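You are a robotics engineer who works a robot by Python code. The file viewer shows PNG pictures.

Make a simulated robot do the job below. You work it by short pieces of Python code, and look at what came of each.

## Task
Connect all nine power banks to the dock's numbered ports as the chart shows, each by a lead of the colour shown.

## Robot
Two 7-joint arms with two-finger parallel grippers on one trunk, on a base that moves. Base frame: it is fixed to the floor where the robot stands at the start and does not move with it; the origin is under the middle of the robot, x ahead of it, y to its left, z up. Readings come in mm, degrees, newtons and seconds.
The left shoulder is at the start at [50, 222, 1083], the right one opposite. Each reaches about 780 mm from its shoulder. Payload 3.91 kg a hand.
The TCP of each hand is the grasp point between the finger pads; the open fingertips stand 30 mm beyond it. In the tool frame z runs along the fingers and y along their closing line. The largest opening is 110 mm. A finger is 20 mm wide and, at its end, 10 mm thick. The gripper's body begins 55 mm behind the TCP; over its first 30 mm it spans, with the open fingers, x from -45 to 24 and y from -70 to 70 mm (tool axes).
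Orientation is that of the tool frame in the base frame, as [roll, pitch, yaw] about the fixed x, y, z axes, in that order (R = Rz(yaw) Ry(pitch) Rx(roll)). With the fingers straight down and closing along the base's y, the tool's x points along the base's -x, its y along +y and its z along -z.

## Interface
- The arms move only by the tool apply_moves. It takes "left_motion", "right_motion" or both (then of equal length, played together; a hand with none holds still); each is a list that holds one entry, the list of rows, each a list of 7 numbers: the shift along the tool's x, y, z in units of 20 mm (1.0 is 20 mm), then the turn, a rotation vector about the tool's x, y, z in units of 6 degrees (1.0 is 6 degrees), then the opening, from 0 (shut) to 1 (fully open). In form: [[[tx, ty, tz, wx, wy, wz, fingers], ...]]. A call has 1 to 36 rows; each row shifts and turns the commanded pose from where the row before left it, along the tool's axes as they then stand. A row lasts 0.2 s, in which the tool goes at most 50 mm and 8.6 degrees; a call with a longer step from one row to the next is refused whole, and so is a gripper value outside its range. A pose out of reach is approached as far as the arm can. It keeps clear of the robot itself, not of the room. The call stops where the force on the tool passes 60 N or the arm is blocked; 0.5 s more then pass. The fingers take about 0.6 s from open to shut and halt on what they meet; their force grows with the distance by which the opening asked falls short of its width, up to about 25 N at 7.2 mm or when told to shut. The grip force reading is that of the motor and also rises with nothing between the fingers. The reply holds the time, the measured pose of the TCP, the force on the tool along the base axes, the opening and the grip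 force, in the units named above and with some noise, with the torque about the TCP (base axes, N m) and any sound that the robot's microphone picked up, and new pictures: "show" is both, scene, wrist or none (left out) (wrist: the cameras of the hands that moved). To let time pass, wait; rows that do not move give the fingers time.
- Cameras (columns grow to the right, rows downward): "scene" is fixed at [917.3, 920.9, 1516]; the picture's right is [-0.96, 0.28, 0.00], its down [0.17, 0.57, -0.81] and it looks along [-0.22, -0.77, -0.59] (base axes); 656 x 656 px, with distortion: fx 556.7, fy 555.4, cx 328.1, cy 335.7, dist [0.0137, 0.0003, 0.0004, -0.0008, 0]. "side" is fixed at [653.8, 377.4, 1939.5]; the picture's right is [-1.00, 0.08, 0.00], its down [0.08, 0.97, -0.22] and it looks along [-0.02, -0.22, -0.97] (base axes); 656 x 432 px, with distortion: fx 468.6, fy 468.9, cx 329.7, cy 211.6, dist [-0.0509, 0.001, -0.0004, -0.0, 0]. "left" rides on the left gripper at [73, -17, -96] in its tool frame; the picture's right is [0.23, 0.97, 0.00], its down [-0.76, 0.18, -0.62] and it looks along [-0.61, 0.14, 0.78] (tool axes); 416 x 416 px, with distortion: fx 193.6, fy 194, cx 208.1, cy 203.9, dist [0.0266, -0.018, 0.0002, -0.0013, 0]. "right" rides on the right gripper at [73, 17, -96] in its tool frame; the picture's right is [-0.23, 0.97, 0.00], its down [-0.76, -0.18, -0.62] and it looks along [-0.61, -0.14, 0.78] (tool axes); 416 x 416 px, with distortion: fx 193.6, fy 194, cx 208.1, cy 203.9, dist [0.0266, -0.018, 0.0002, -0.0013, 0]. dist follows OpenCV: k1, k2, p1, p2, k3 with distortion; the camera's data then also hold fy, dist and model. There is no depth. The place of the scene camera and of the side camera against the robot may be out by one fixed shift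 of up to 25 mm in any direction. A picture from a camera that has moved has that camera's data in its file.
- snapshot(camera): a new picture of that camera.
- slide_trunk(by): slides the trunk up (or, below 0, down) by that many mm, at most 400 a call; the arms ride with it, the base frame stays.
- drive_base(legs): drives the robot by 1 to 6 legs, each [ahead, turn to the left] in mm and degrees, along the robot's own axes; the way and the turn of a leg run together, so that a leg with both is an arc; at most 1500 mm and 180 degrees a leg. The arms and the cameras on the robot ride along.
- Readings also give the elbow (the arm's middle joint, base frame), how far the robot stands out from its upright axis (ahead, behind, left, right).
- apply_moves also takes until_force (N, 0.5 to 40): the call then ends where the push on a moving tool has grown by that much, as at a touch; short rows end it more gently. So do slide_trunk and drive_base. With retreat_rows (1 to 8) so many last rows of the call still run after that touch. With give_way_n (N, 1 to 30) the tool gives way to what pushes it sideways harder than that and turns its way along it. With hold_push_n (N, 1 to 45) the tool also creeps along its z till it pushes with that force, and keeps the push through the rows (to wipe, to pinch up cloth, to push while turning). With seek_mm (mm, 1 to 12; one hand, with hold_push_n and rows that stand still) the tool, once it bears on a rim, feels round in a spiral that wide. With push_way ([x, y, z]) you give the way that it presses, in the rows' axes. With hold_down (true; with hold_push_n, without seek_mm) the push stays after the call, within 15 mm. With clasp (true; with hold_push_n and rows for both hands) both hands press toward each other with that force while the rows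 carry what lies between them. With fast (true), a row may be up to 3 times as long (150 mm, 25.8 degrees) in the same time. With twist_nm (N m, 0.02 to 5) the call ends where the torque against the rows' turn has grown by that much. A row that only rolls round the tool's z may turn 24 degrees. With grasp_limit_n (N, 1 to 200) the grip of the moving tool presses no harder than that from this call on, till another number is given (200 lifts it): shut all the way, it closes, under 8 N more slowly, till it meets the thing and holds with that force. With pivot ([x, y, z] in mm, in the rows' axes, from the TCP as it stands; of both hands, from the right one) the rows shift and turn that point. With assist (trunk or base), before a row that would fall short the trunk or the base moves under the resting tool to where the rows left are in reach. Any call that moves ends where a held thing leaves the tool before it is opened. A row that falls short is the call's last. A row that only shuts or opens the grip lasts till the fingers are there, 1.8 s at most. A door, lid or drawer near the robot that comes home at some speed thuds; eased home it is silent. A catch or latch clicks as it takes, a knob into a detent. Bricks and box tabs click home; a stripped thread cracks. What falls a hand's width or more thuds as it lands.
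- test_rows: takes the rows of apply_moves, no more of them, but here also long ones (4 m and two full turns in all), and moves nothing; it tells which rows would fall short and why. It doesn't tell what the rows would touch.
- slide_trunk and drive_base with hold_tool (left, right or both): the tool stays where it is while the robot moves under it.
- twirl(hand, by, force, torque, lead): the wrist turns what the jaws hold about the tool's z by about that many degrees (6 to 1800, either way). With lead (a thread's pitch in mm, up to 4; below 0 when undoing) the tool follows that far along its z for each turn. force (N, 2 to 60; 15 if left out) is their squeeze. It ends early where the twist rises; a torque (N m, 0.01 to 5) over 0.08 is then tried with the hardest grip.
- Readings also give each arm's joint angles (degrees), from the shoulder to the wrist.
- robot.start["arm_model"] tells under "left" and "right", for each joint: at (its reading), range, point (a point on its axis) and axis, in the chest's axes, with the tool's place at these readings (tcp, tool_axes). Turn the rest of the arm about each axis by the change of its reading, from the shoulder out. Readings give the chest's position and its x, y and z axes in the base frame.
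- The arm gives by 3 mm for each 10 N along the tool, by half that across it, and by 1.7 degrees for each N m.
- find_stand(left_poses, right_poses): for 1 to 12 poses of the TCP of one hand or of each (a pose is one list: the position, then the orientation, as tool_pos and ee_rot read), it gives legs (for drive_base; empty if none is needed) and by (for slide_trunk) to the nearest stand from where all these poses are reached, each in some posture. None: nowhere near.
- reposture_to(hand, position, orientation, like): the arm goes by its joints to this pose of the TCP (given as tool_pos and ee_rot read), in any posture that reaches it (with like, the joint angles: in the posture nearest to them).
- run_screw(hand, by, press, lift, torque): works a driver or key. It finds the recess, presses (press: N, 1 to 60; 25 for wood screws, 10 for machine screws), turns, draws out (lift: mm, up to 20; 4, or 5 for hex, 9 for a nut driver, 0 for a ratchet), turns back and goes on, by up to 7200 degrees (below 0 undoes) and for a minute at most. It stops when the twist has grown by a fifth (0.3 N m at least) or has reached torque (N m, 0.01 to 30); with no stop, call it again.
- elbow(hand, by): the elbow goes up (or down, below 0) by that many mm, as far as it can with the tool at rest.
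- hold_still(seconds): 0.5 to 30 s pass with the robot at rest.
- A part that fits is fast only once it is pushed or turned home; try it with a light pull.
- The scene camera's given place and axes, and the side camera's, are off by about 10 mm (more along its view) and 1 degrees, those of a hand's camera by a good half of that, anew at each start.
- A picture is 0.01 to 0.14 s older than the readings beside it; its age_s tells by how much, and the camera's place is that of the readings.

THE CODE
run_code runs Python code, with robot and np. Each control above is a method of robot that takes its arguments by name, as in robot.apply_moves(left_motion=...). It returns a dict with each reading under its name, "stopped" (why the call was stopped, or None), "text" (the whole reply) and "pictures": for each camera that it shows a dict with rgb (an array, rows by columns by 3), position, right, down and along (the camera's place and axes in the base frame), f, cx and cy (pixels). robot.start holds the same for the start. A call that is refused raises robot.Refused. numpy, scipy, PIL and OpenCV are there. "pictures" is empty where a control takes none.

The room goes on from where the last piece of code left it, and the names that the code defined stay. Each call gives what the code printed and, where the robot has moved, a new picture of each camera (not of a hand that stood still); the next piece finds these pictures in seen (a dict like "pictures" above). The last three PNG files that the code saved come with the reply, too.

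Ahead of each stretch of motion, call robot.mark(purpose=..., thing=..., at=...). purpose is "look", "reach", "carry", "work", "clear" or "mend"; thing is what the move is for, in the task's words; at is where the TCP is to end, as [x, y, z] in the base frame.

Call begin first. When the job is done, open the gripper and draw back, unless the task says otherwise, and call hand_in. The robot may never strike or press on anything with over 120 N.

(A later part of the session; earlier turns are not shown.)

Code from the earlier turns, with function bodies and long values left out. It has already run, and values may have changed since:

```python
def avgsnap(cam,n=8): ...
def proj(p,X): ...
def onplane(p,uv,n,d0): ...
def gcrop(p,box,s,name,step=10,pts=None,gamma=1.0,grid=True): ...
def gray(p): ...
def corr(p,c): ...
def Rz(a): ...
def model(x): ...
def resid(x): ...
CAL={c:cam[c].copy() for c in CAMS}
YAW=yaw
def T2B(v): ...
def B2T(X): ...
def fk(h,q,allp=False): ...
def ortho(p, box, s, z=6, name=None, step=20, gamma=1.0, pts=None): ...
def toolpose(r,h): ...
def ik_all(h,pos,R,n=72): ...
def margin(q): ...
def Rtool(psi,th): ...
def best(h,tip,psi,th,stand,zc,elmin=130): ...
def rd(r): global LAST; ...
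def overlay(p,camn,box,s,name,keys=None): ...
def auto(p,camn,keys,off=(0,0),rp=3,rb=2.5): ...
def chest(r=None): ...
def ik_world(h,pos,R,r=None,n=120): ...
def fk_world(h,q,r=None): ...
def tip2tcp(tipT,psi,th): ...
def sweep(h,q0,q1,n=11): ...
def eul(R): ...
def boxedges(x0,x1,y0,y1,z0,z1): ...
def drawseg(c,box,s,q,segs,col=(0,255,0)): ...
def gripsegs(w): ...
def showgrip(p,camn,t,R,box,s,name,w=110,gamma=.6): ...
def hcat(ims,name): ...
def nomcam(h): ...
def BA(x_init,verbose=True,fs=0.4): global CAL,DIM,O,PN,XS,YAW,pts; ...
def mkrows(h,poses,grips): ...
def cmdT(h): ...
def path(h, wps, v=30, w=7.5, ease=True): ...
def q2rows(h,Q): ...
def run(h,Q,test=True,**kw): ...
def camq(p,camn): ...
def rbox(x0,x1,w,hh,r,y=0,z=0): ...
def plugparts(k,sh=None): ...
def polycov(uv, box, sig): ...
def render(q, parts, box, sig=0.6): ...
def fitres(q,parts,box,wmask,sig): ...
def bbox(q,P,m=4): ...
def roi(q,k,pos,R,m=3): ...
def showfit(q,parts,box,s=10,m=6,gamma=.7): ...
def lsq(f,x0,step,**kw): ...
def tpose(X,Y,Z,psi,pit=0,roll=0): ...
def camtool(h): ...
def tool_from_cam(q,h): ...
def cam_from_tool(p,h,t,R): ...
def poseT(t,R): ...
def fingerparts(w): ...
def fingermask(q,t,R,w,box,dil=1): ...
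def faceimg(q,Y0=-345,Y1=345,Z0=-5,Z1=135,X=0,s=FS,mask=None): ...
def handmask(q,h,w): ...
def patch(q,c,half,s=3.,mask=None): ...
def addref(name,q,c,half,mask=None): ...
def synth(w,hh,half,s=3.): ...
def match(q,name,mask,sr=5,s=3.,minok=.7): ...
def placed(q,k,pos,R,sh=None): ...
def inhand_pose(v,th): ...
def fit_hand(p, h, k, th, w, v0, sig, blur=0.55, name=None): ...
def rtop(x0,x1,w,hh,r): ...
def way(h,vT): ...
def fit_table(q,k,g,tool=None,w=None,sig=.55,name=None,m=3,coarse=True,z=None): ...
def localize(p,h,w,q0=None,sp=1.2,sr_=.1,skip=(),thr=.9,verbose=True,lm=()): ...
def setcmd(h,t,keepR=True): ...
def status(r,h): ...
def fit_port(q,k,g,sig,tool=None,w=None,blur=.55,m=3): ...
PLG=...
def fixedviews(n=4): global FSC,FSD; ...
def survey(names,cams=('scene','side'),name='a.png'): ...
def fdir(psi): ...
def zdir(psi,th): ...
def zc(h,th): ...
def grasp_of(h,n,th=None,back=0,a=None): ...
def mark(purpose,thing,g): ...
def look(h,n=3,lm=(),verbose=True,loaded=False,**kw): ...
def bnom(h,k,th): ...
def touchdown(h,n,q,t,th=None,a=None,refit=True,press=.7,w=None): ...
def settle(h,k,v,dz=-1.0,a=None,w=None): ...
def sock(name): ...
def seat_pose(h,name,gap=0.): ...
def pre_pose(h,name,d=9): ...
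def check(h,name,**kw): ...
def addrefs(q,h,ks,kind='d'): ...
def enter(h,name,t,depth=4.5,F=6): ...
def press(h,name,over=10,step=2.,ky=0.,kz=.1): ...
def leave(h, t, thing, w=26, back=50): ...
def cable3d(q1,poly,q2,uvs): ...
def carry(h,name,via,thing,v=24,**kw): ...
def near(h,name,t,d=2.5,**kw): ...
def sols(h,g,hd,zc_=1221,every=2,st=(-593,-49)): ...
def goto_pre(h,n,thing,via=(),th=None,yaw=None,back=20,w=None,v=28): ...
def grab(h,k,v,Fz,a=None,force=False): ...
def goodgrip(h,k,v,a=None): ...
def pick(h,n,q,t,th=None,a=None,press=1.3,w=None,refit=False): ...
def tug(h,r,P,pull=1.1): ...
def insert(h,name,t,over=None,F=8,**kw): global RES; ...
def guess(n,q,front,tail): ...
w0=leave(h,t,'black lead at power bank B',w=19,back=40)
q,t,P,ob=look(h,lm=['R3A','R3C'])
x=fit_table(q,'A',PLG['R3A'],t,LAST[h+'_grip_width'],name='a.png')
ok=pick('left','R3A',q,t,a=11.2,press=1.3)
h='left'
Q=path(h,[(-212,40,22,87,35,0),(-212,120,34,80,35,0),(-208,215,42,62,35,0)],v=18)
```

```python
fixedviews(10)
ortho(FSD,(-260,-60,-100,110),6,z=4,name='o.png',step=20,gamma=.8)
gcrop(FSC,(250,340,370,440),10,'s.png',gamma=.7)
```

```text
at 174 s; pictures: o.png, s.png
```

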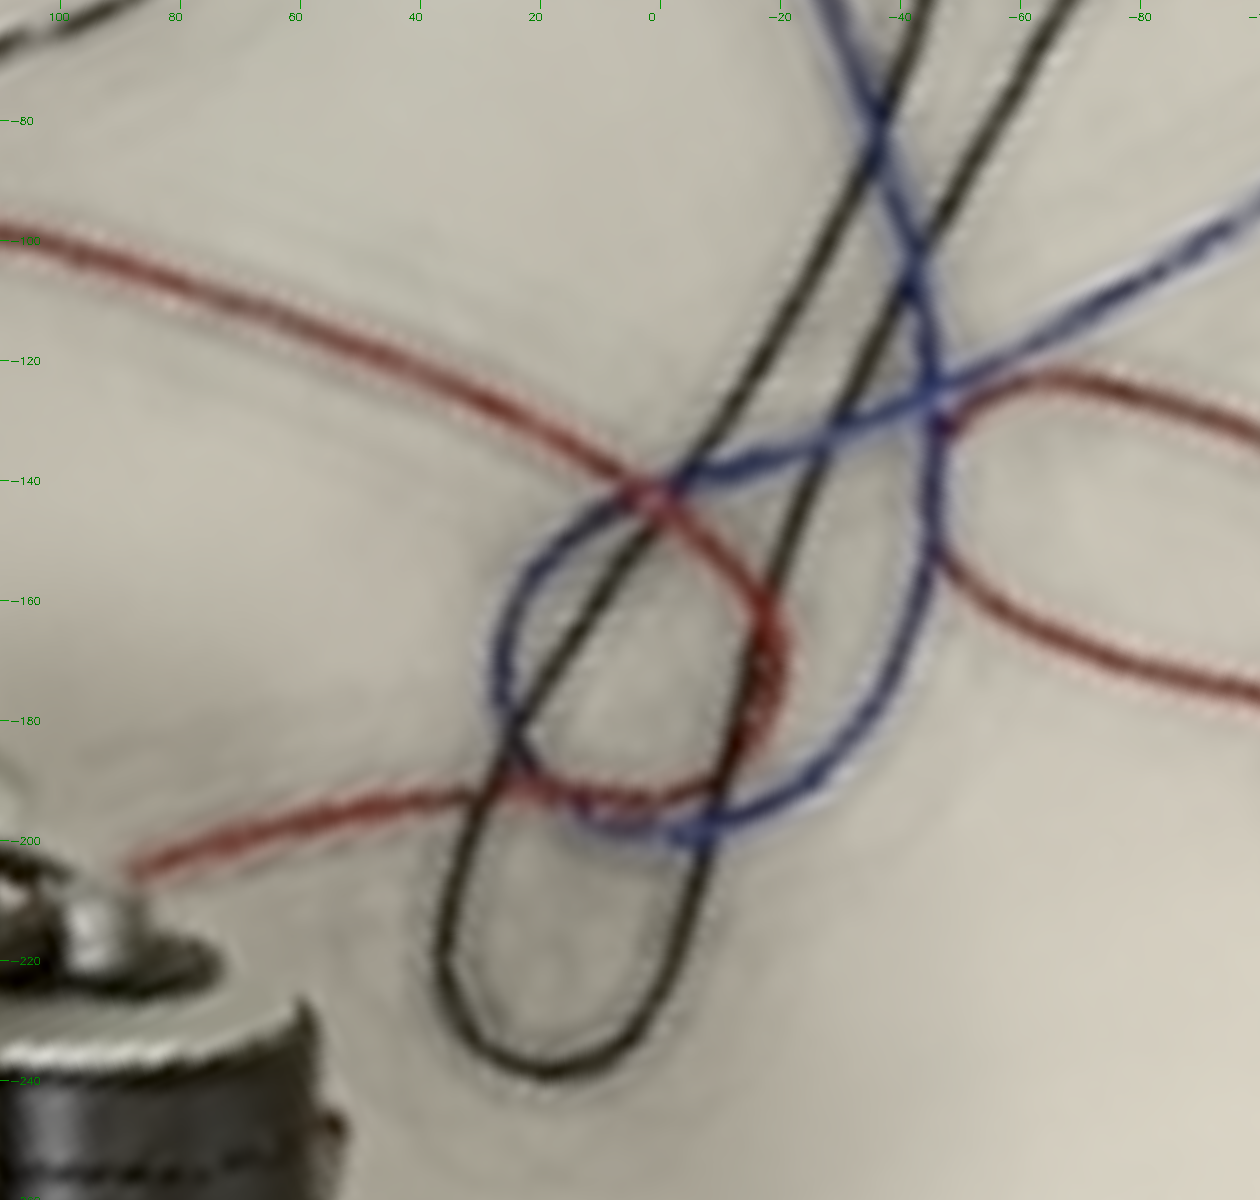

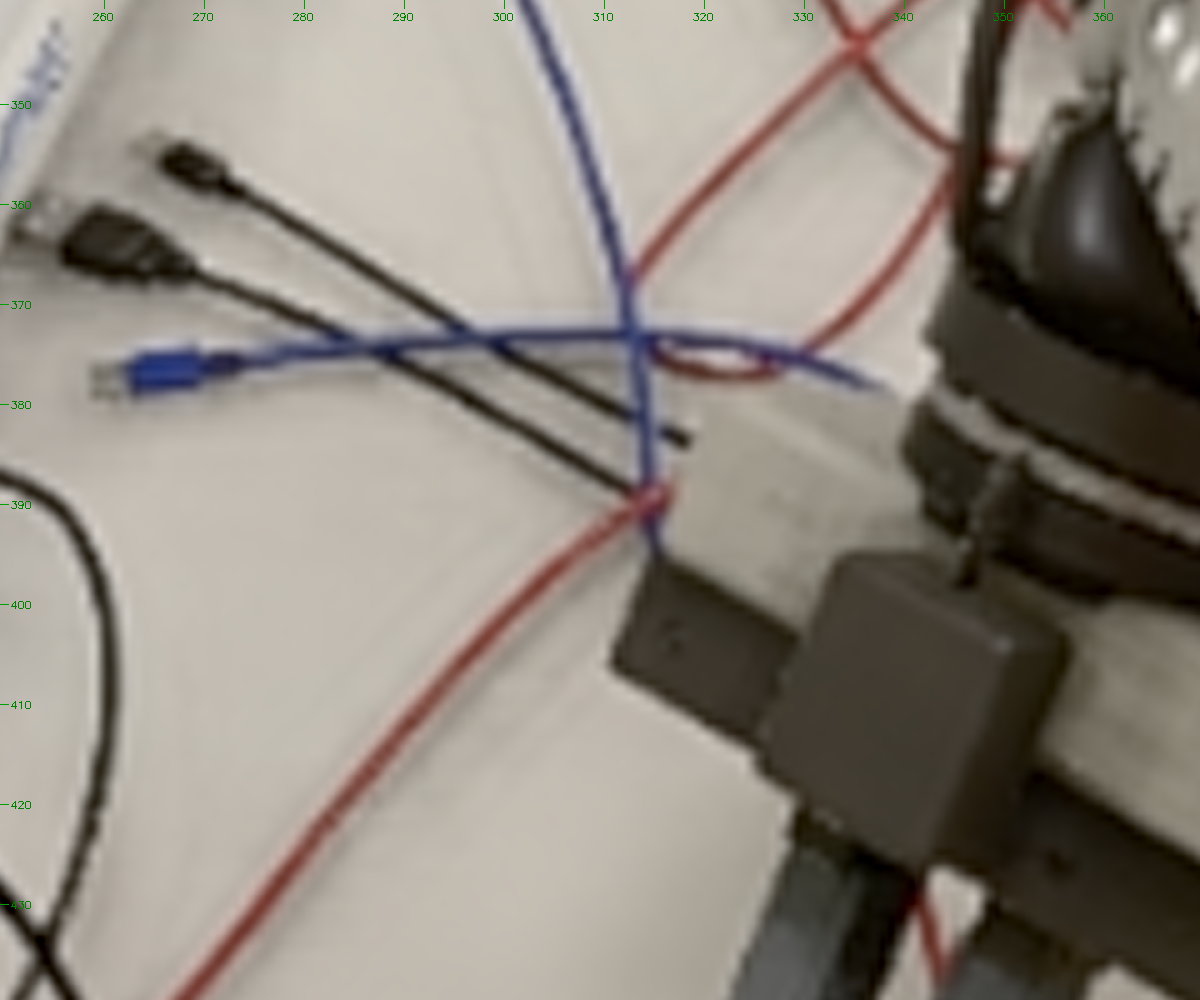

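```python
h='right'; print(zc(h,15),zc(h,7))
for yaw,th in ((70,15),(85,15),(50,12)):
    g=np.array([-162,48,zc(h,th),yaw,th]); g1=np.r_[g[:3]-zdir(yaw,th)*25,yaw,th]; g2=np.r_[g[:3]-zdir(yaw,th)*70,yaw,th]
    Q=path(h,[(-195,-170,180,yaw*.55,12,8),np.r_[g2,0],np.r_[g1,0],np.r_[g,0]],v=30)
    print(yaw,th,len(Q),robot.test_rows(right_motion=[q2rows(h,Q)[1]])['text'])
h='left'
Q=path(h,[(-212,340,55,62,35,0),(-215,480,70,62,35,0),(-170,390,80,30,35,0),(-90,295,68,3,35,0),np.r_[pre_pose(h,'1'),0],np.r_[seat_pose(h,'1',-9),0]],v=28)
print(len(Q),robot.test_rows(left_motion=[q2rows(h,Q)[1]])['text'])
print(LAST['text'])
```

```text
3.8881904510252077 2.5186934340514746
70 15 19 every row is in reach
85 15 19 every row is in reach
50 12 19 every row is in reach
23 every row is in reach
time: 174.2
left_tool_pos: [736.1, 401.6, 866.2]
left_ee_rot: [-179.9, 34.7, -144.9]
left_force: [0.6, -0.4, 0.0]
left_wrist_torque: [0.0, 0.0, 0.01]
left_grip_width: 15.1
left_grip_force: 25.0
left_joint angles: [81.0, 30.7, -120.0, 109.0, 47.7, -88.9, 146.2]
left_elbow: [692.8, 585.1, 1168.8]
right_tool_pos: [451.5, -112.6, 1043.1]
right_ee_rot: [179.9, 9.8, 145.5]
right_force: [-0.6, -0.3, -0.3]
right_wrist_torque: [0.0, -0.01, -0.04]
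right_grip_width: 18.7
right_grip_force: 0.1
right_joint angles: [114.1, 97.9, -110.2, 132.6, 82.7, -88.6, 50.3]
right_elbow: [143.4, -156.7, 1202.5]
left joints allow a turn about the tool's z of: [330.0, -100.0]
trunk travel left (down, up): [-463.0, 20.0]
robot x, y, heading: [282.2, 345.6, -19.4]
stands out: [448.0, 293.0, 428.0, 583.0]
chest position: [283.3, 346.3, 1220.8]
chest axes: [[0.9436, -0.3312, 0.0], [0.3312, 0.9436, 0.0], [0.0, 0.0, 1.0]]
stops so far: 2
at 174 s; pictures: scene, side
```

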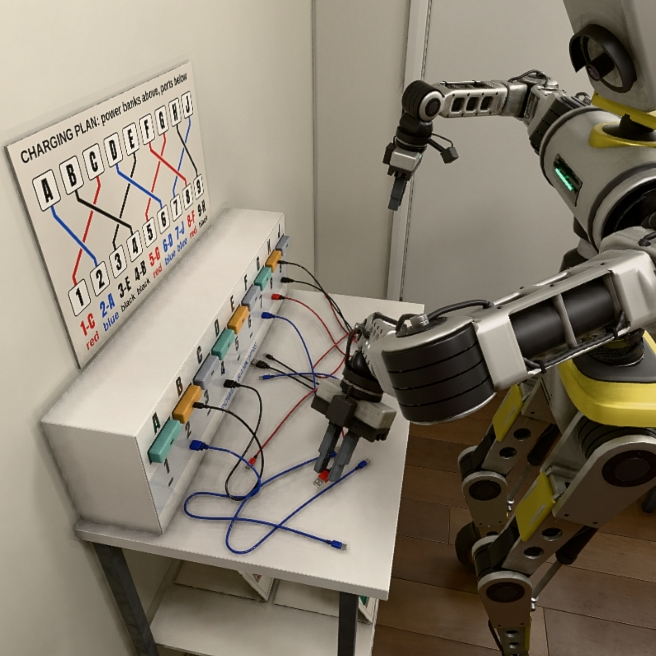

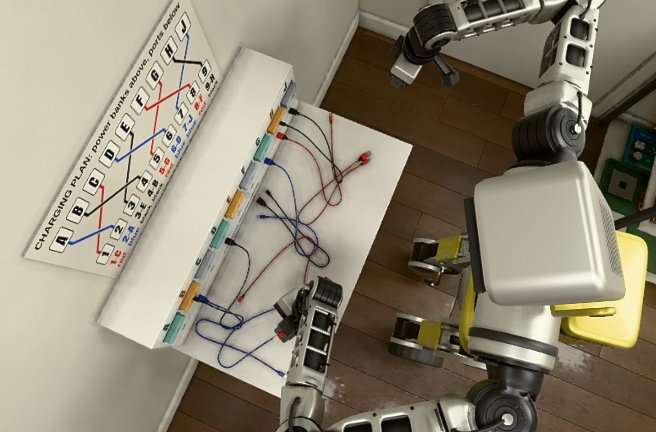

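```python
h='right'; yaw,th=75,20
g=np.array([-162,48,zc(h,th),yaw,th]); g1=np.r_[g[:3]+[0,0,24],yaw,th]; g2=np.r_[g[:3]-zdir(yaw,th)*75,yaw,th]
mark('reach','black and blue leads, to hold them back while the red lead is drawn free',g)
Q=path(h,[(-190,-180,180,yaw*.55,15,8),np.r_[g2,0],np.r_[g1,0]],v=30); r=run(h,np.vstack([Q,Q[-1]]))
q,t,P,ob=look(h,3)
gcrop(q,(60,20,360,260),4,'h.png',gamma=.7,pts=[proj(q,T2B([-162+a,48+b,0])) for a in(-10,10) for b in(-10,10)])
```

```text
t=178.3 right cmd [-162.     48.     28.72   75.     20.  ] meas-cmd [-0.4 -0.4 -2.8] [-0.2  0.3 -0.2] F [ 0.2  0.3 -0.3] w 0.1 gf 18.6 q [80, 14, -113, 87, 76, -45, 13] stop: None
 loc t0(0.97 0.0 -0.0) t1(0.95 -0.0 0.0) t2(0.95 -0.2 0.0) t3(0.94 0.0 0.0) | shift [ 1.01 -1.88  0.55] [ 0.01 -0.05 -0.  ]
  tool [-161.56   46.03   26.35   74.77   19.7     0.1 ] cmd [-162.     48.     28.72   75.     20.  ]
at 178 s; pictures: scene, right, side, h.png
```

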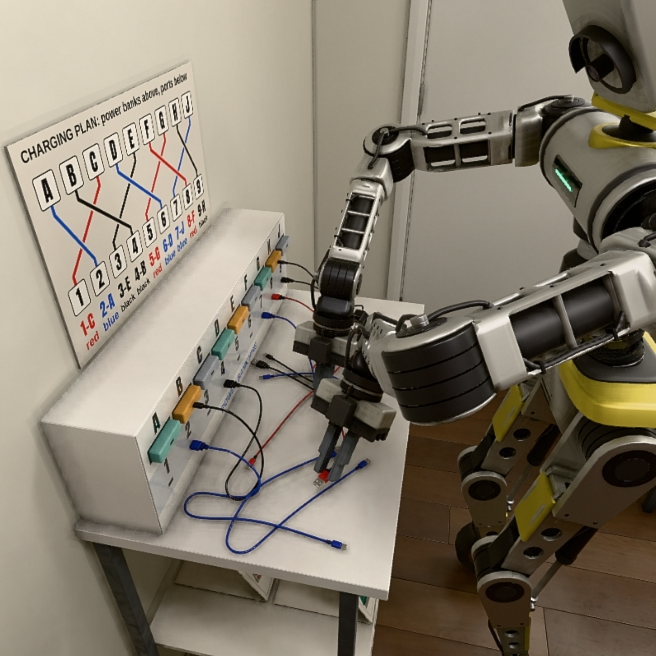

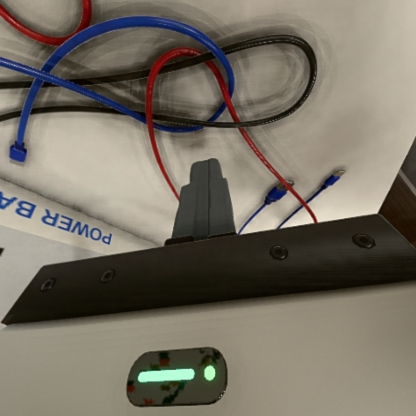

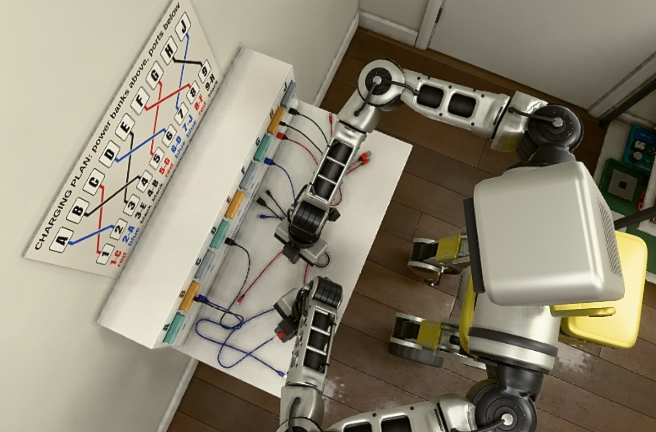

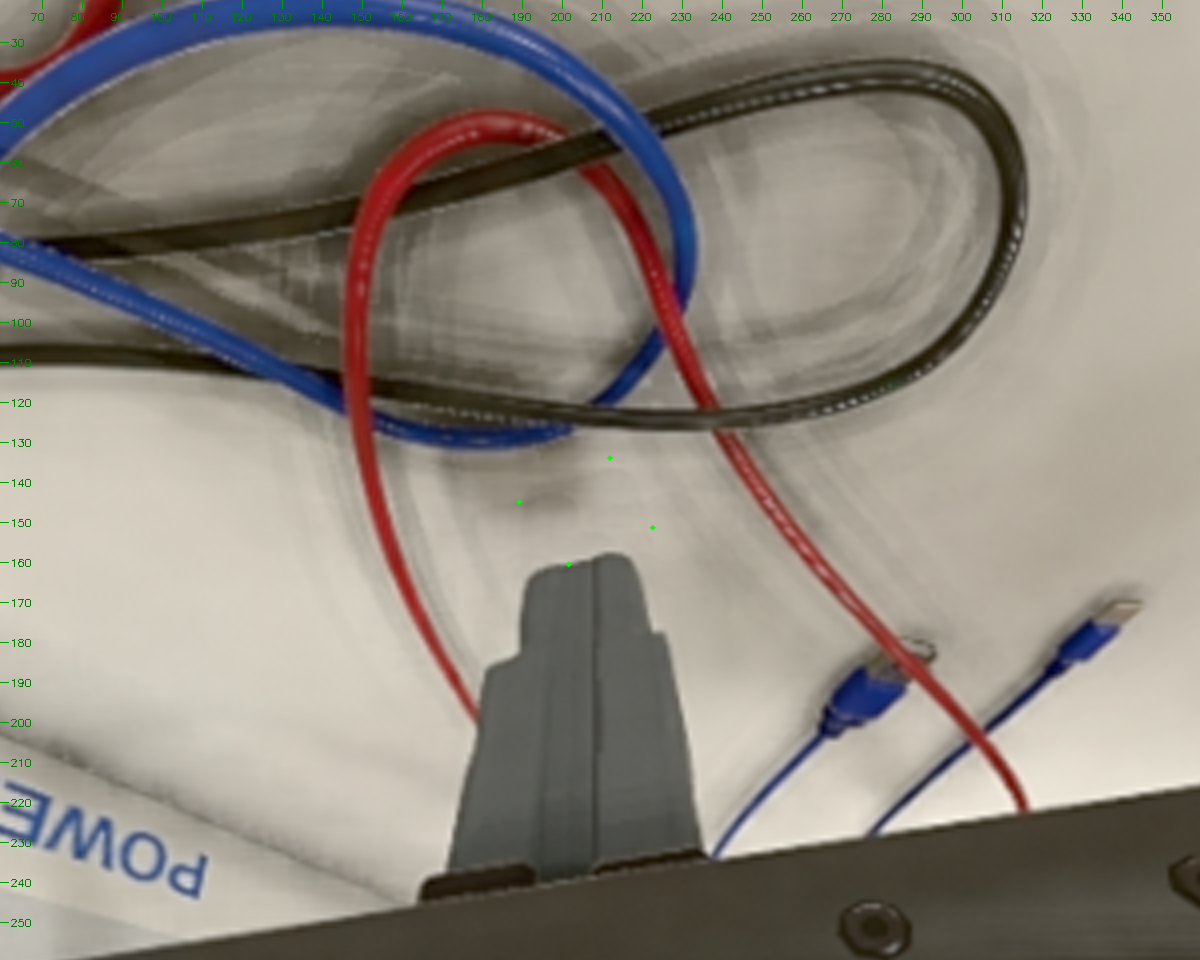

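```python
h='right'; setcmd(h,t); c=cmdT(h); g=np.r_[-163,46,zc(h,20)-.8,c[3:]]
mark('work','black and blue leads, held back by the fingertips',g)
r=run(h,[np.r_[g+[0,0,13,0,0],0],np.r_[g+[0,0,5,0,0],0],np.r_[g+[0,0,1.5,0,0],0]]+[np.r_[g,0]]*3)
if np.array(r['right_mean force'])[2]<10:
    h='left'; mark('carry','red lead, drawn free on its way to port 1',np.array([-212,340,52,62,35.]))
    Q=path(h,[(-212,340,52,62,35,0)],v=14); r=run(h,np.vstack([Q,Q[-1],Q[-1]])); print(np.array(r['right_mean force'])@Rz(YAW))
p=avgsnap('right',3); gcrop(p,(0,0,416,300),3,'h.png',gamma=.7,step=20)
```

```text
t=179.6 right cmd [-163.     46.      3.92   75.     20.  ] meas-cmd [-0.5  1.1  2. ] [-0.2  0.3 -0.2] F [ 0.  -0.7  2.6] w 0.1 gf 18.0 q [77, 13, -114, 84, 74, -43, 13] stop: None
t=182.3 left cmd [-212.  340.   52.   62.   35.] meas-cmd [-2.9  2.6  1.5] [-0.3 -0.1  0.4] F [ 0.1 -0.5 -0.3] w 15.0 gf 24.8 q [84, 53, -121, 112, 40, -79, 131] stop: None
[ 0.67 -0.3   3.37]
at 183 s; pictures: scene, right, left, side, h.png
```

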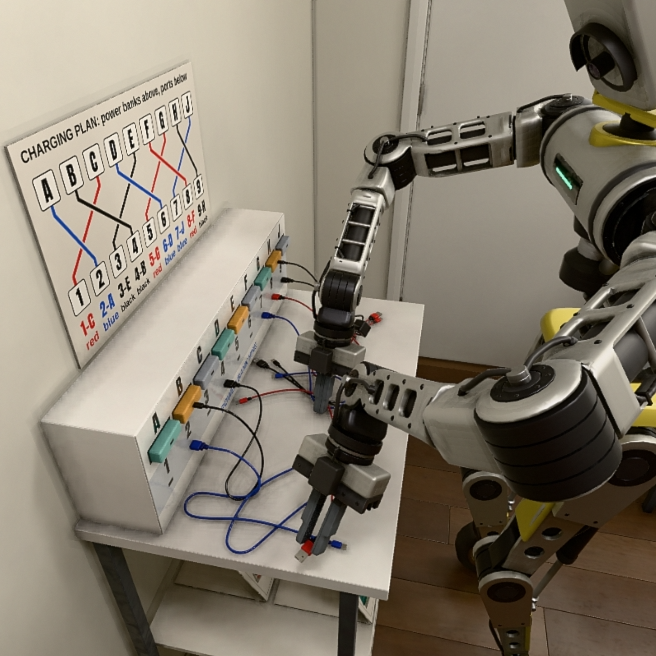

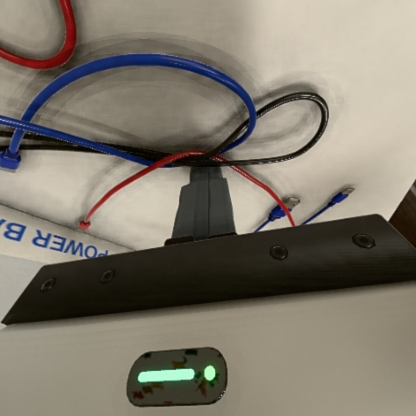

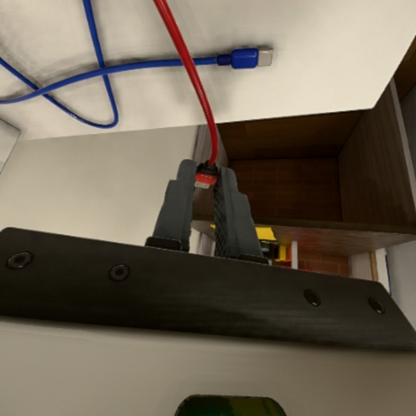

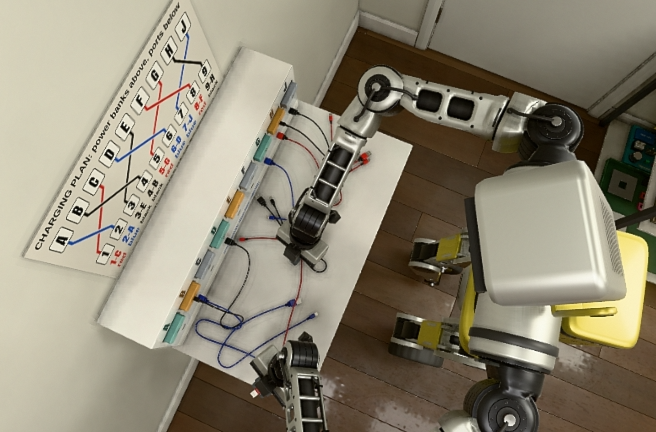

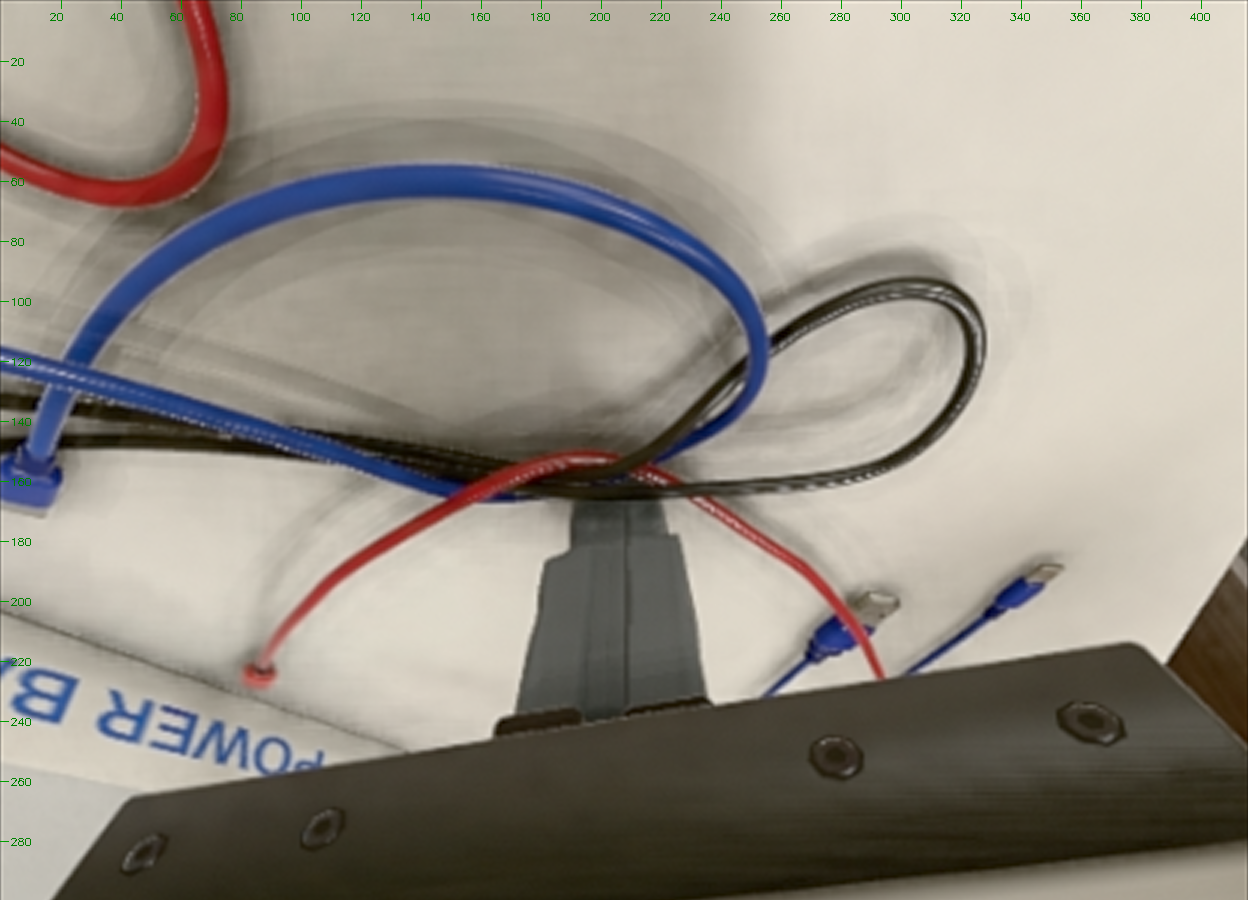

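```python
pl=corr(avgsnap('left',4),CAL['left'])
gcrop(pl,(180,60,416,300),5,'h.png',gamma=.5,step=20)
for px in [(250,140),(300,135),(350,128),(250,160),(340,160),(400,130),(400,200),(250,200)]:
    print(px,B2T(onplane(pl,px,[0,0,1],0.)).round(0))
print(B2T(pl['position']))
fixedviews(3); ortho(FSD,(-340,20,-360,360),2,z=4,name='o.png',step=40,gamma=.8)
h='left'
Q=path(h,[(-215,430,70,62,35,0),(-215,540,100,62,35,0),(-190,430,100,35,35,0),(-95,300,70,3,35,0),np.r_[pre_pose(h,'1'),0]],v=28)
print(len(Q),robot.test_rows(left_motion=[q2rows(h,Q)[1]])['text'])
```

```text
(250, 140) [-101. 1440. -798.]
(300, 135) [-431. 1422. -798.]
(350, 128) [-704. 1387. -798.]
(250, 160) [ -79. 1711. -798.]
(340, 160) [-758. 1755. -798.]
(400, 130) [-974. 1435. -798.]
(400, 200) [-1530.  2572.  -798.]
(250, 200) [  -1. 2706. -798.]
[-258.15  226.37  115.39]
21 every row is in reach
at 184 s; pictures: scene, side, h.png, o.png
```

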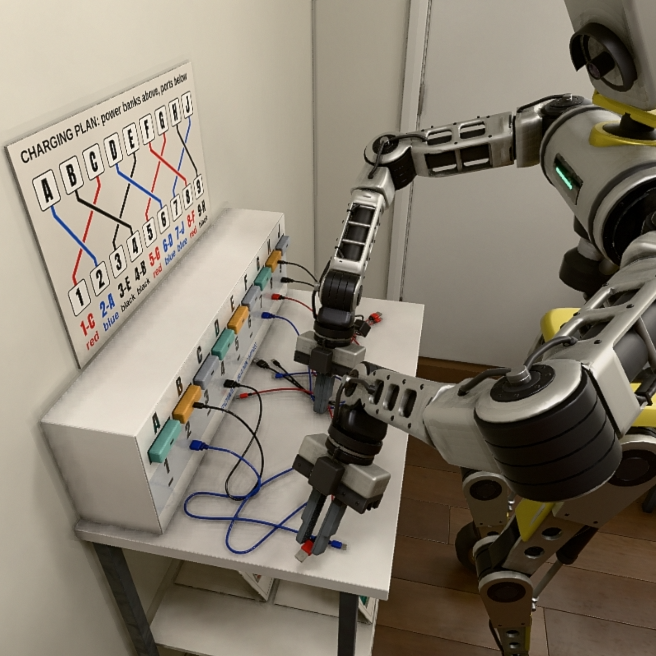

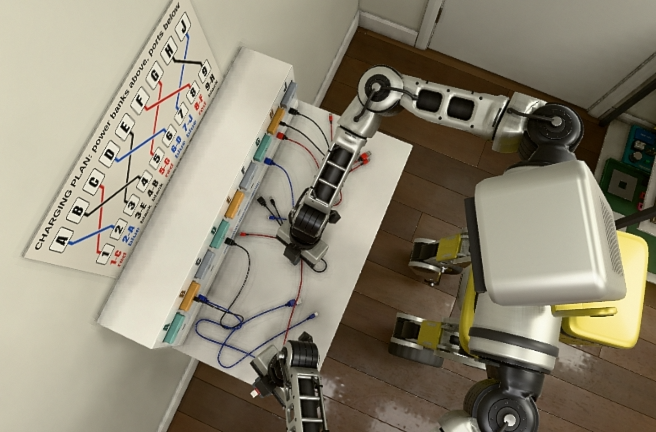

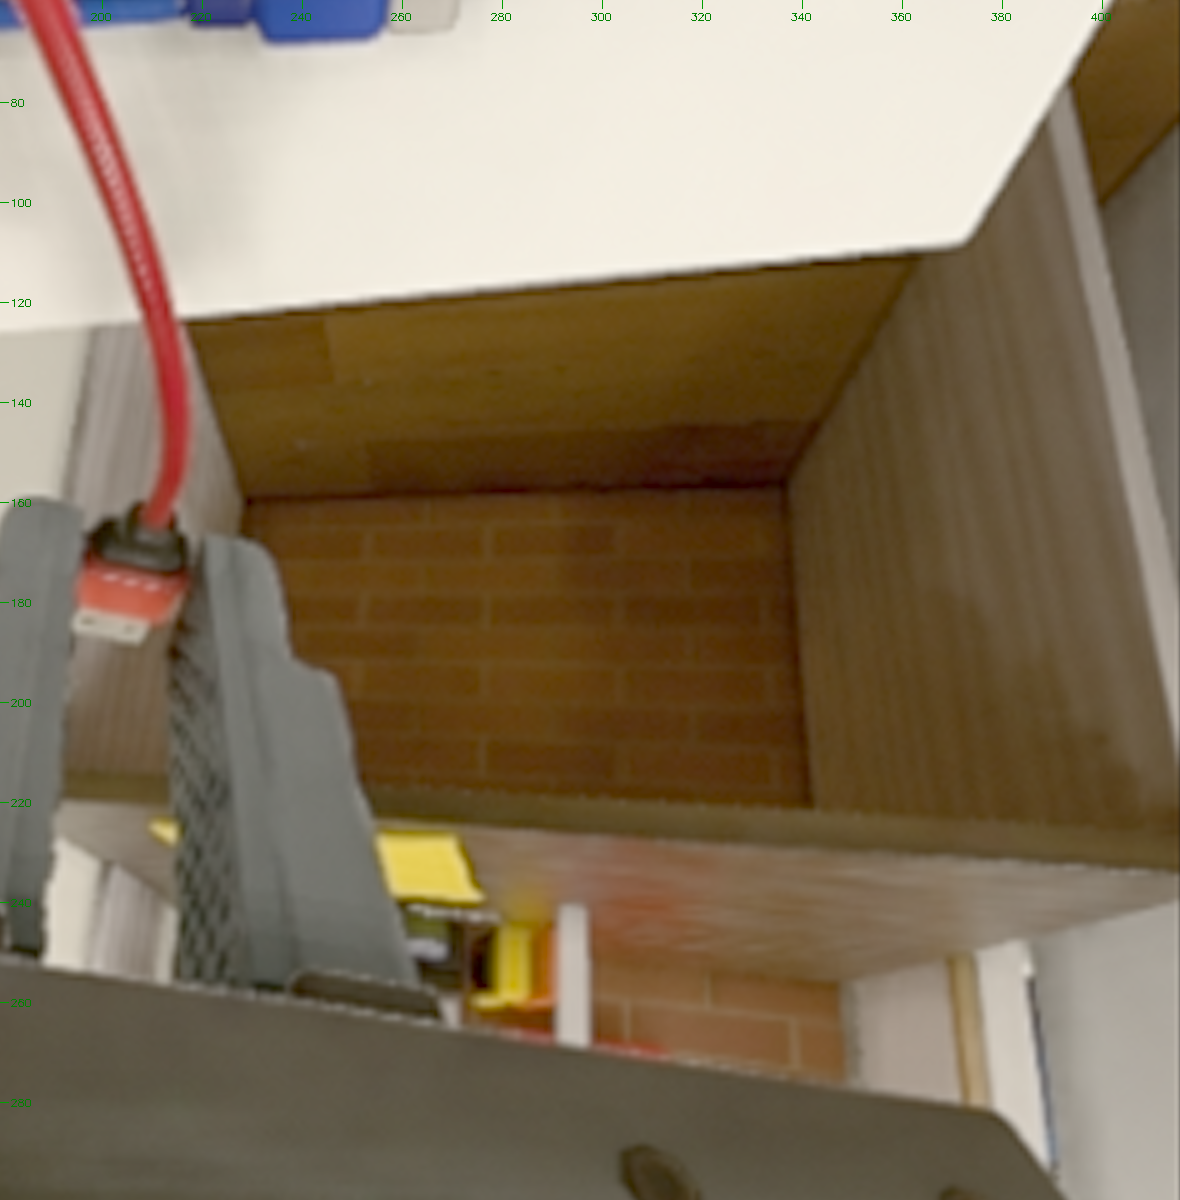

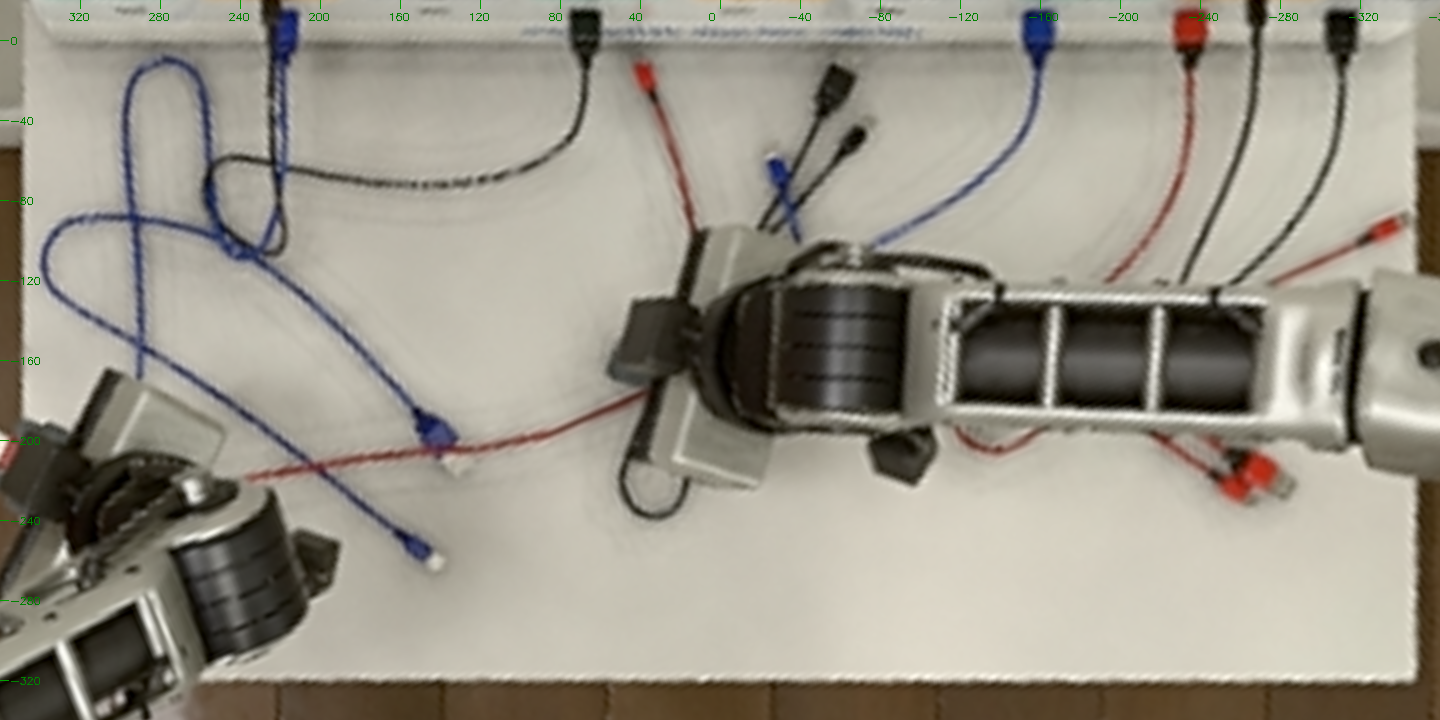

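```python
print(B2T(onplane(pl,(392,77),[0,0,1],0.)).round(0))
h='left'; mark('carry','red lead, drawn free on its way to port 1',np.array([-222,535,80,62,35.]))
Q=path(h,[(-218,450,66,62,35,0)],v=16); r=run(h,Q)
p0=avgsnap('right',2)
Q=path(h,[(-222,535,80,62,35,0)],v=5,ease=False); r=run(h,Q,until_force=4)
p=avgsnap('right',3); hcat([gcrop(p0,(0,40,416,280),2,None,gamma=.7,step=20),gcrop(p,(0,40,416,280),2,None,gamma=.7,step=20)],'h.png')
```

```text
[-761. 1054. -798.]
t=186.6 left cmd [-218.  450.   66.   62.   35.] meas-cmd [-3.3  3.2  2.2] [-0.3 -0.1  0.4] F [0.4 0.7 0. ] w 15.0 gf 25.0 q [88, 68, -123, 106, 40, -67, 115] stop: None
t=190.2 left cmd [-223.73  508.9    77.26   62.45   34.7 ] meas-cmd [0. 0. 0.] [0. 0. 0.] F [ 0.7 -2.7  0.1] w 15.0 gf 24.4 q [89, 74, -121, 100, 43, -60, 104] stop: stopped in row 14 (left hand): the force on the tool changed by as much as was asked; the commanded pose now lies on the row's line, as far along as the tool got
  > stopped in row 14 (left hand): the force on the tool changed by as much as was asked; the commanded pose now lies on the row's line, as far along as the tool got
at 190 s; pictures: scene, left, side, h.png
```

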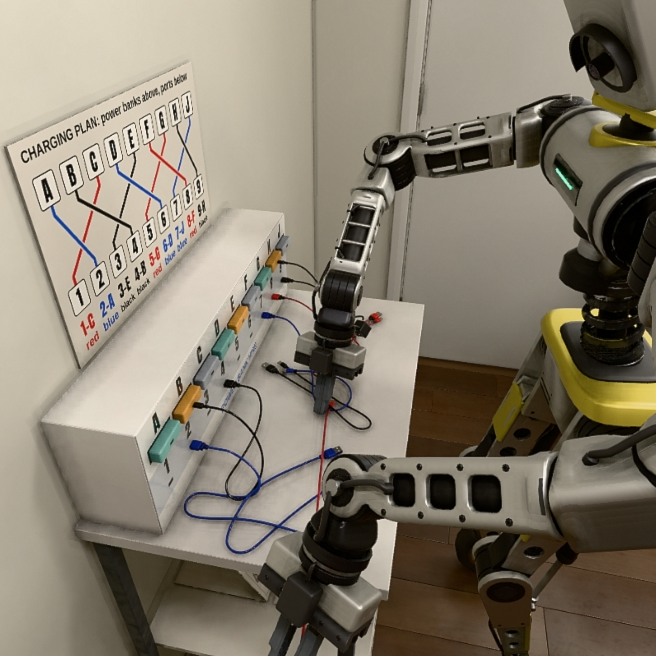

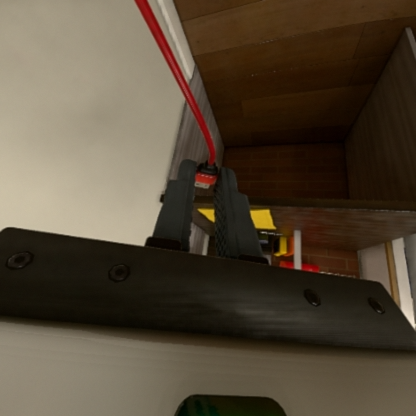

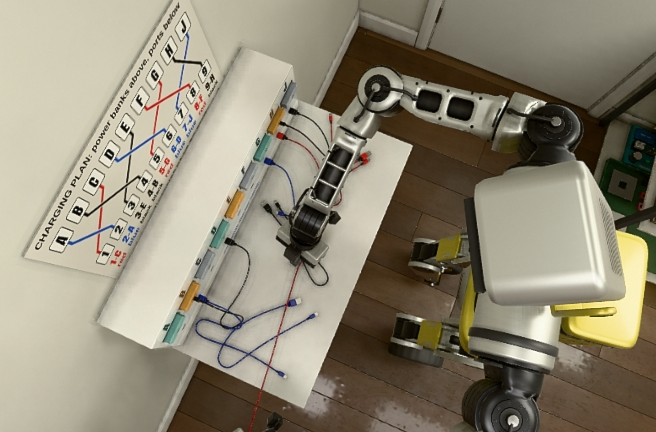

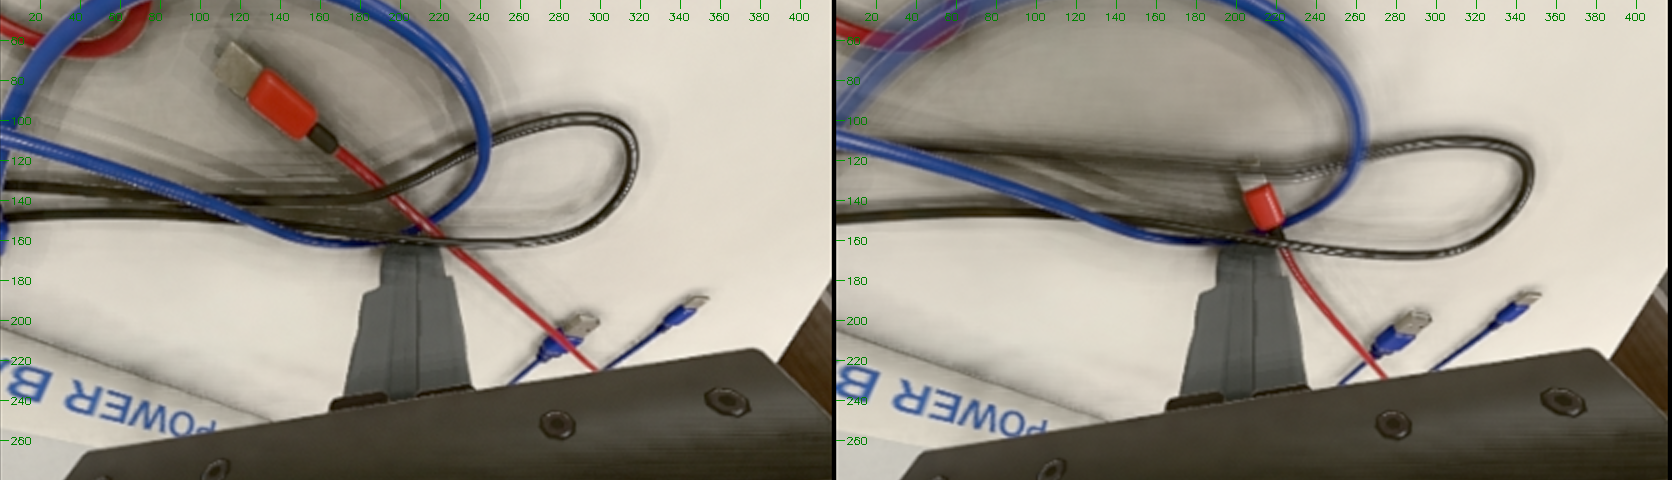

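```python
p=avgsnap('right',5); gcrop(p,(170,100,270,200),10,'h.png',gamma=.7)
fixedviews(4); gcrop(FSC,(295,380,375,450),12,'s.png',gamma=.7)
```

```text
at 191 s; pictures: h.png, s.png
```

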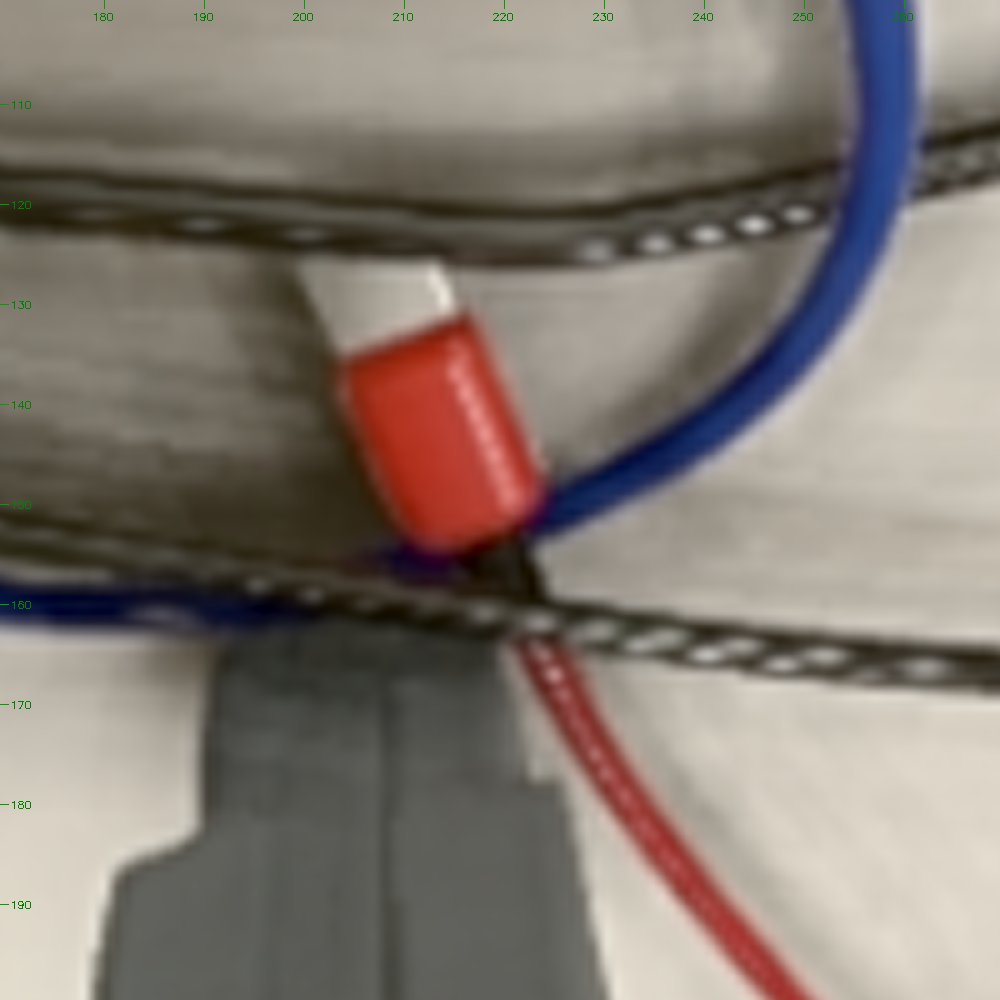

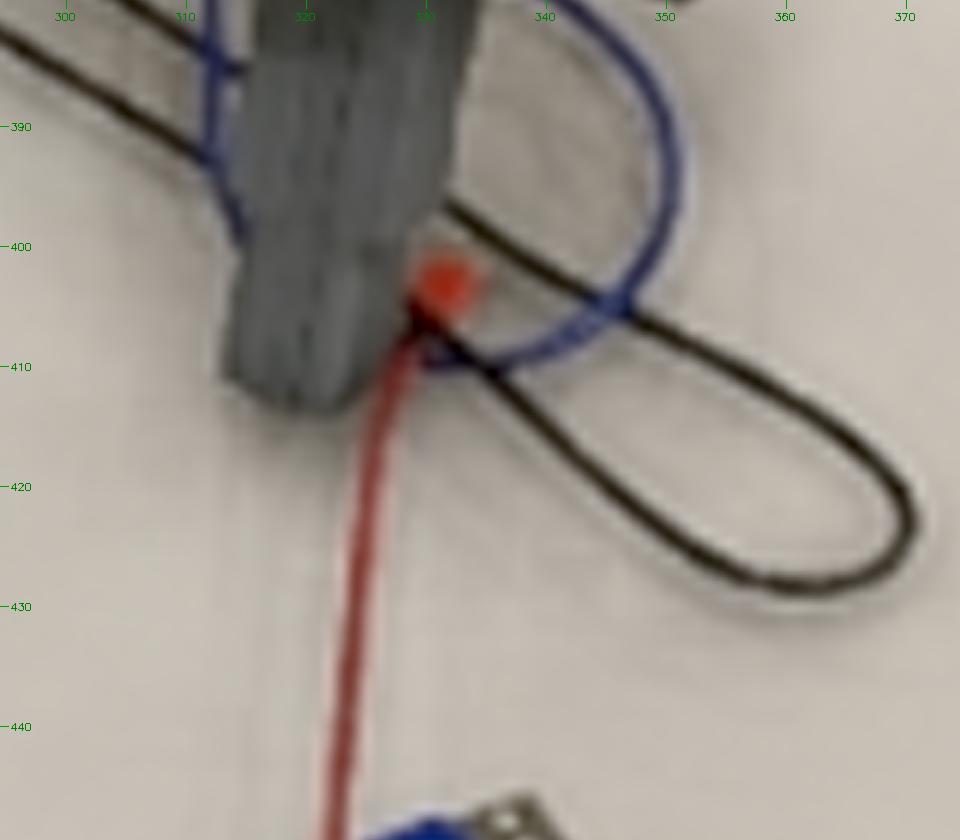

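```python
h='right'; c=cmdT(h); g=c+[14,0,0.6,0,0]; mark('work','black and blue leads, held back by the fingertips',g)
r=run(h,[np.r_[(c+g)/2+[0,0,.5,0,0],0],np.r_[g,0],np.r_[g,0],np.r_[g,0]]); print(np.array(r['left_mean force'])@Rz(YAW))
p0=avgsnap('right',2)
h='left'; mark('carry','red lead, drawn free on its way to port 1',np.array([-226,552,84,62,35.]))
Q=path(h,[(-226,552,84,62,35,0)],v=5,ease=False); r=run(h,Q,until_force=4)
p=avgsnap('right',3); hcat([gcrop(p0,(100,60,416,280),2.5,None,gamma=.7,step=20),gcrop(p,(100,60,416,280),2.5,None,gamma=.7,step=20)],'h.png')
```

```text
t=191.4 right cmd [-149.     46.      4.52   75.     20.  ] meas-cmd [-0.8  4.2  1.6] [ 0.2  0.3 -0. ] F [-0.8  3.4  0.7] w 0.1 gf 18.8 q [76, 12, -113, 81, 77, -43, 8] stop: None
[ 0.48 -3.73 -0.57]
t=192.8 left cmd [-224.15  513.14   78.09   61.96   34.8 ] meas-cmd [0. 0. 0.] [0. 0. 0.] F [ 0.9 -5.  -1.1] w 15.0 gf 24.5 q [88, 74, -120, 100, 43, -60, 103] stop: stopped in row 4 (left hand): the force on the tool changed by as much as was asked; the commanded pose now lies on the row's line, as far along as the tool got
  > stopped in row 4 (left hand): the force on the tool changed by as much as was asked; the commanded pose now lies on the row's line, as far along as the tool got
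at 193 s; pictures: scene, right, left, side, h.png
```

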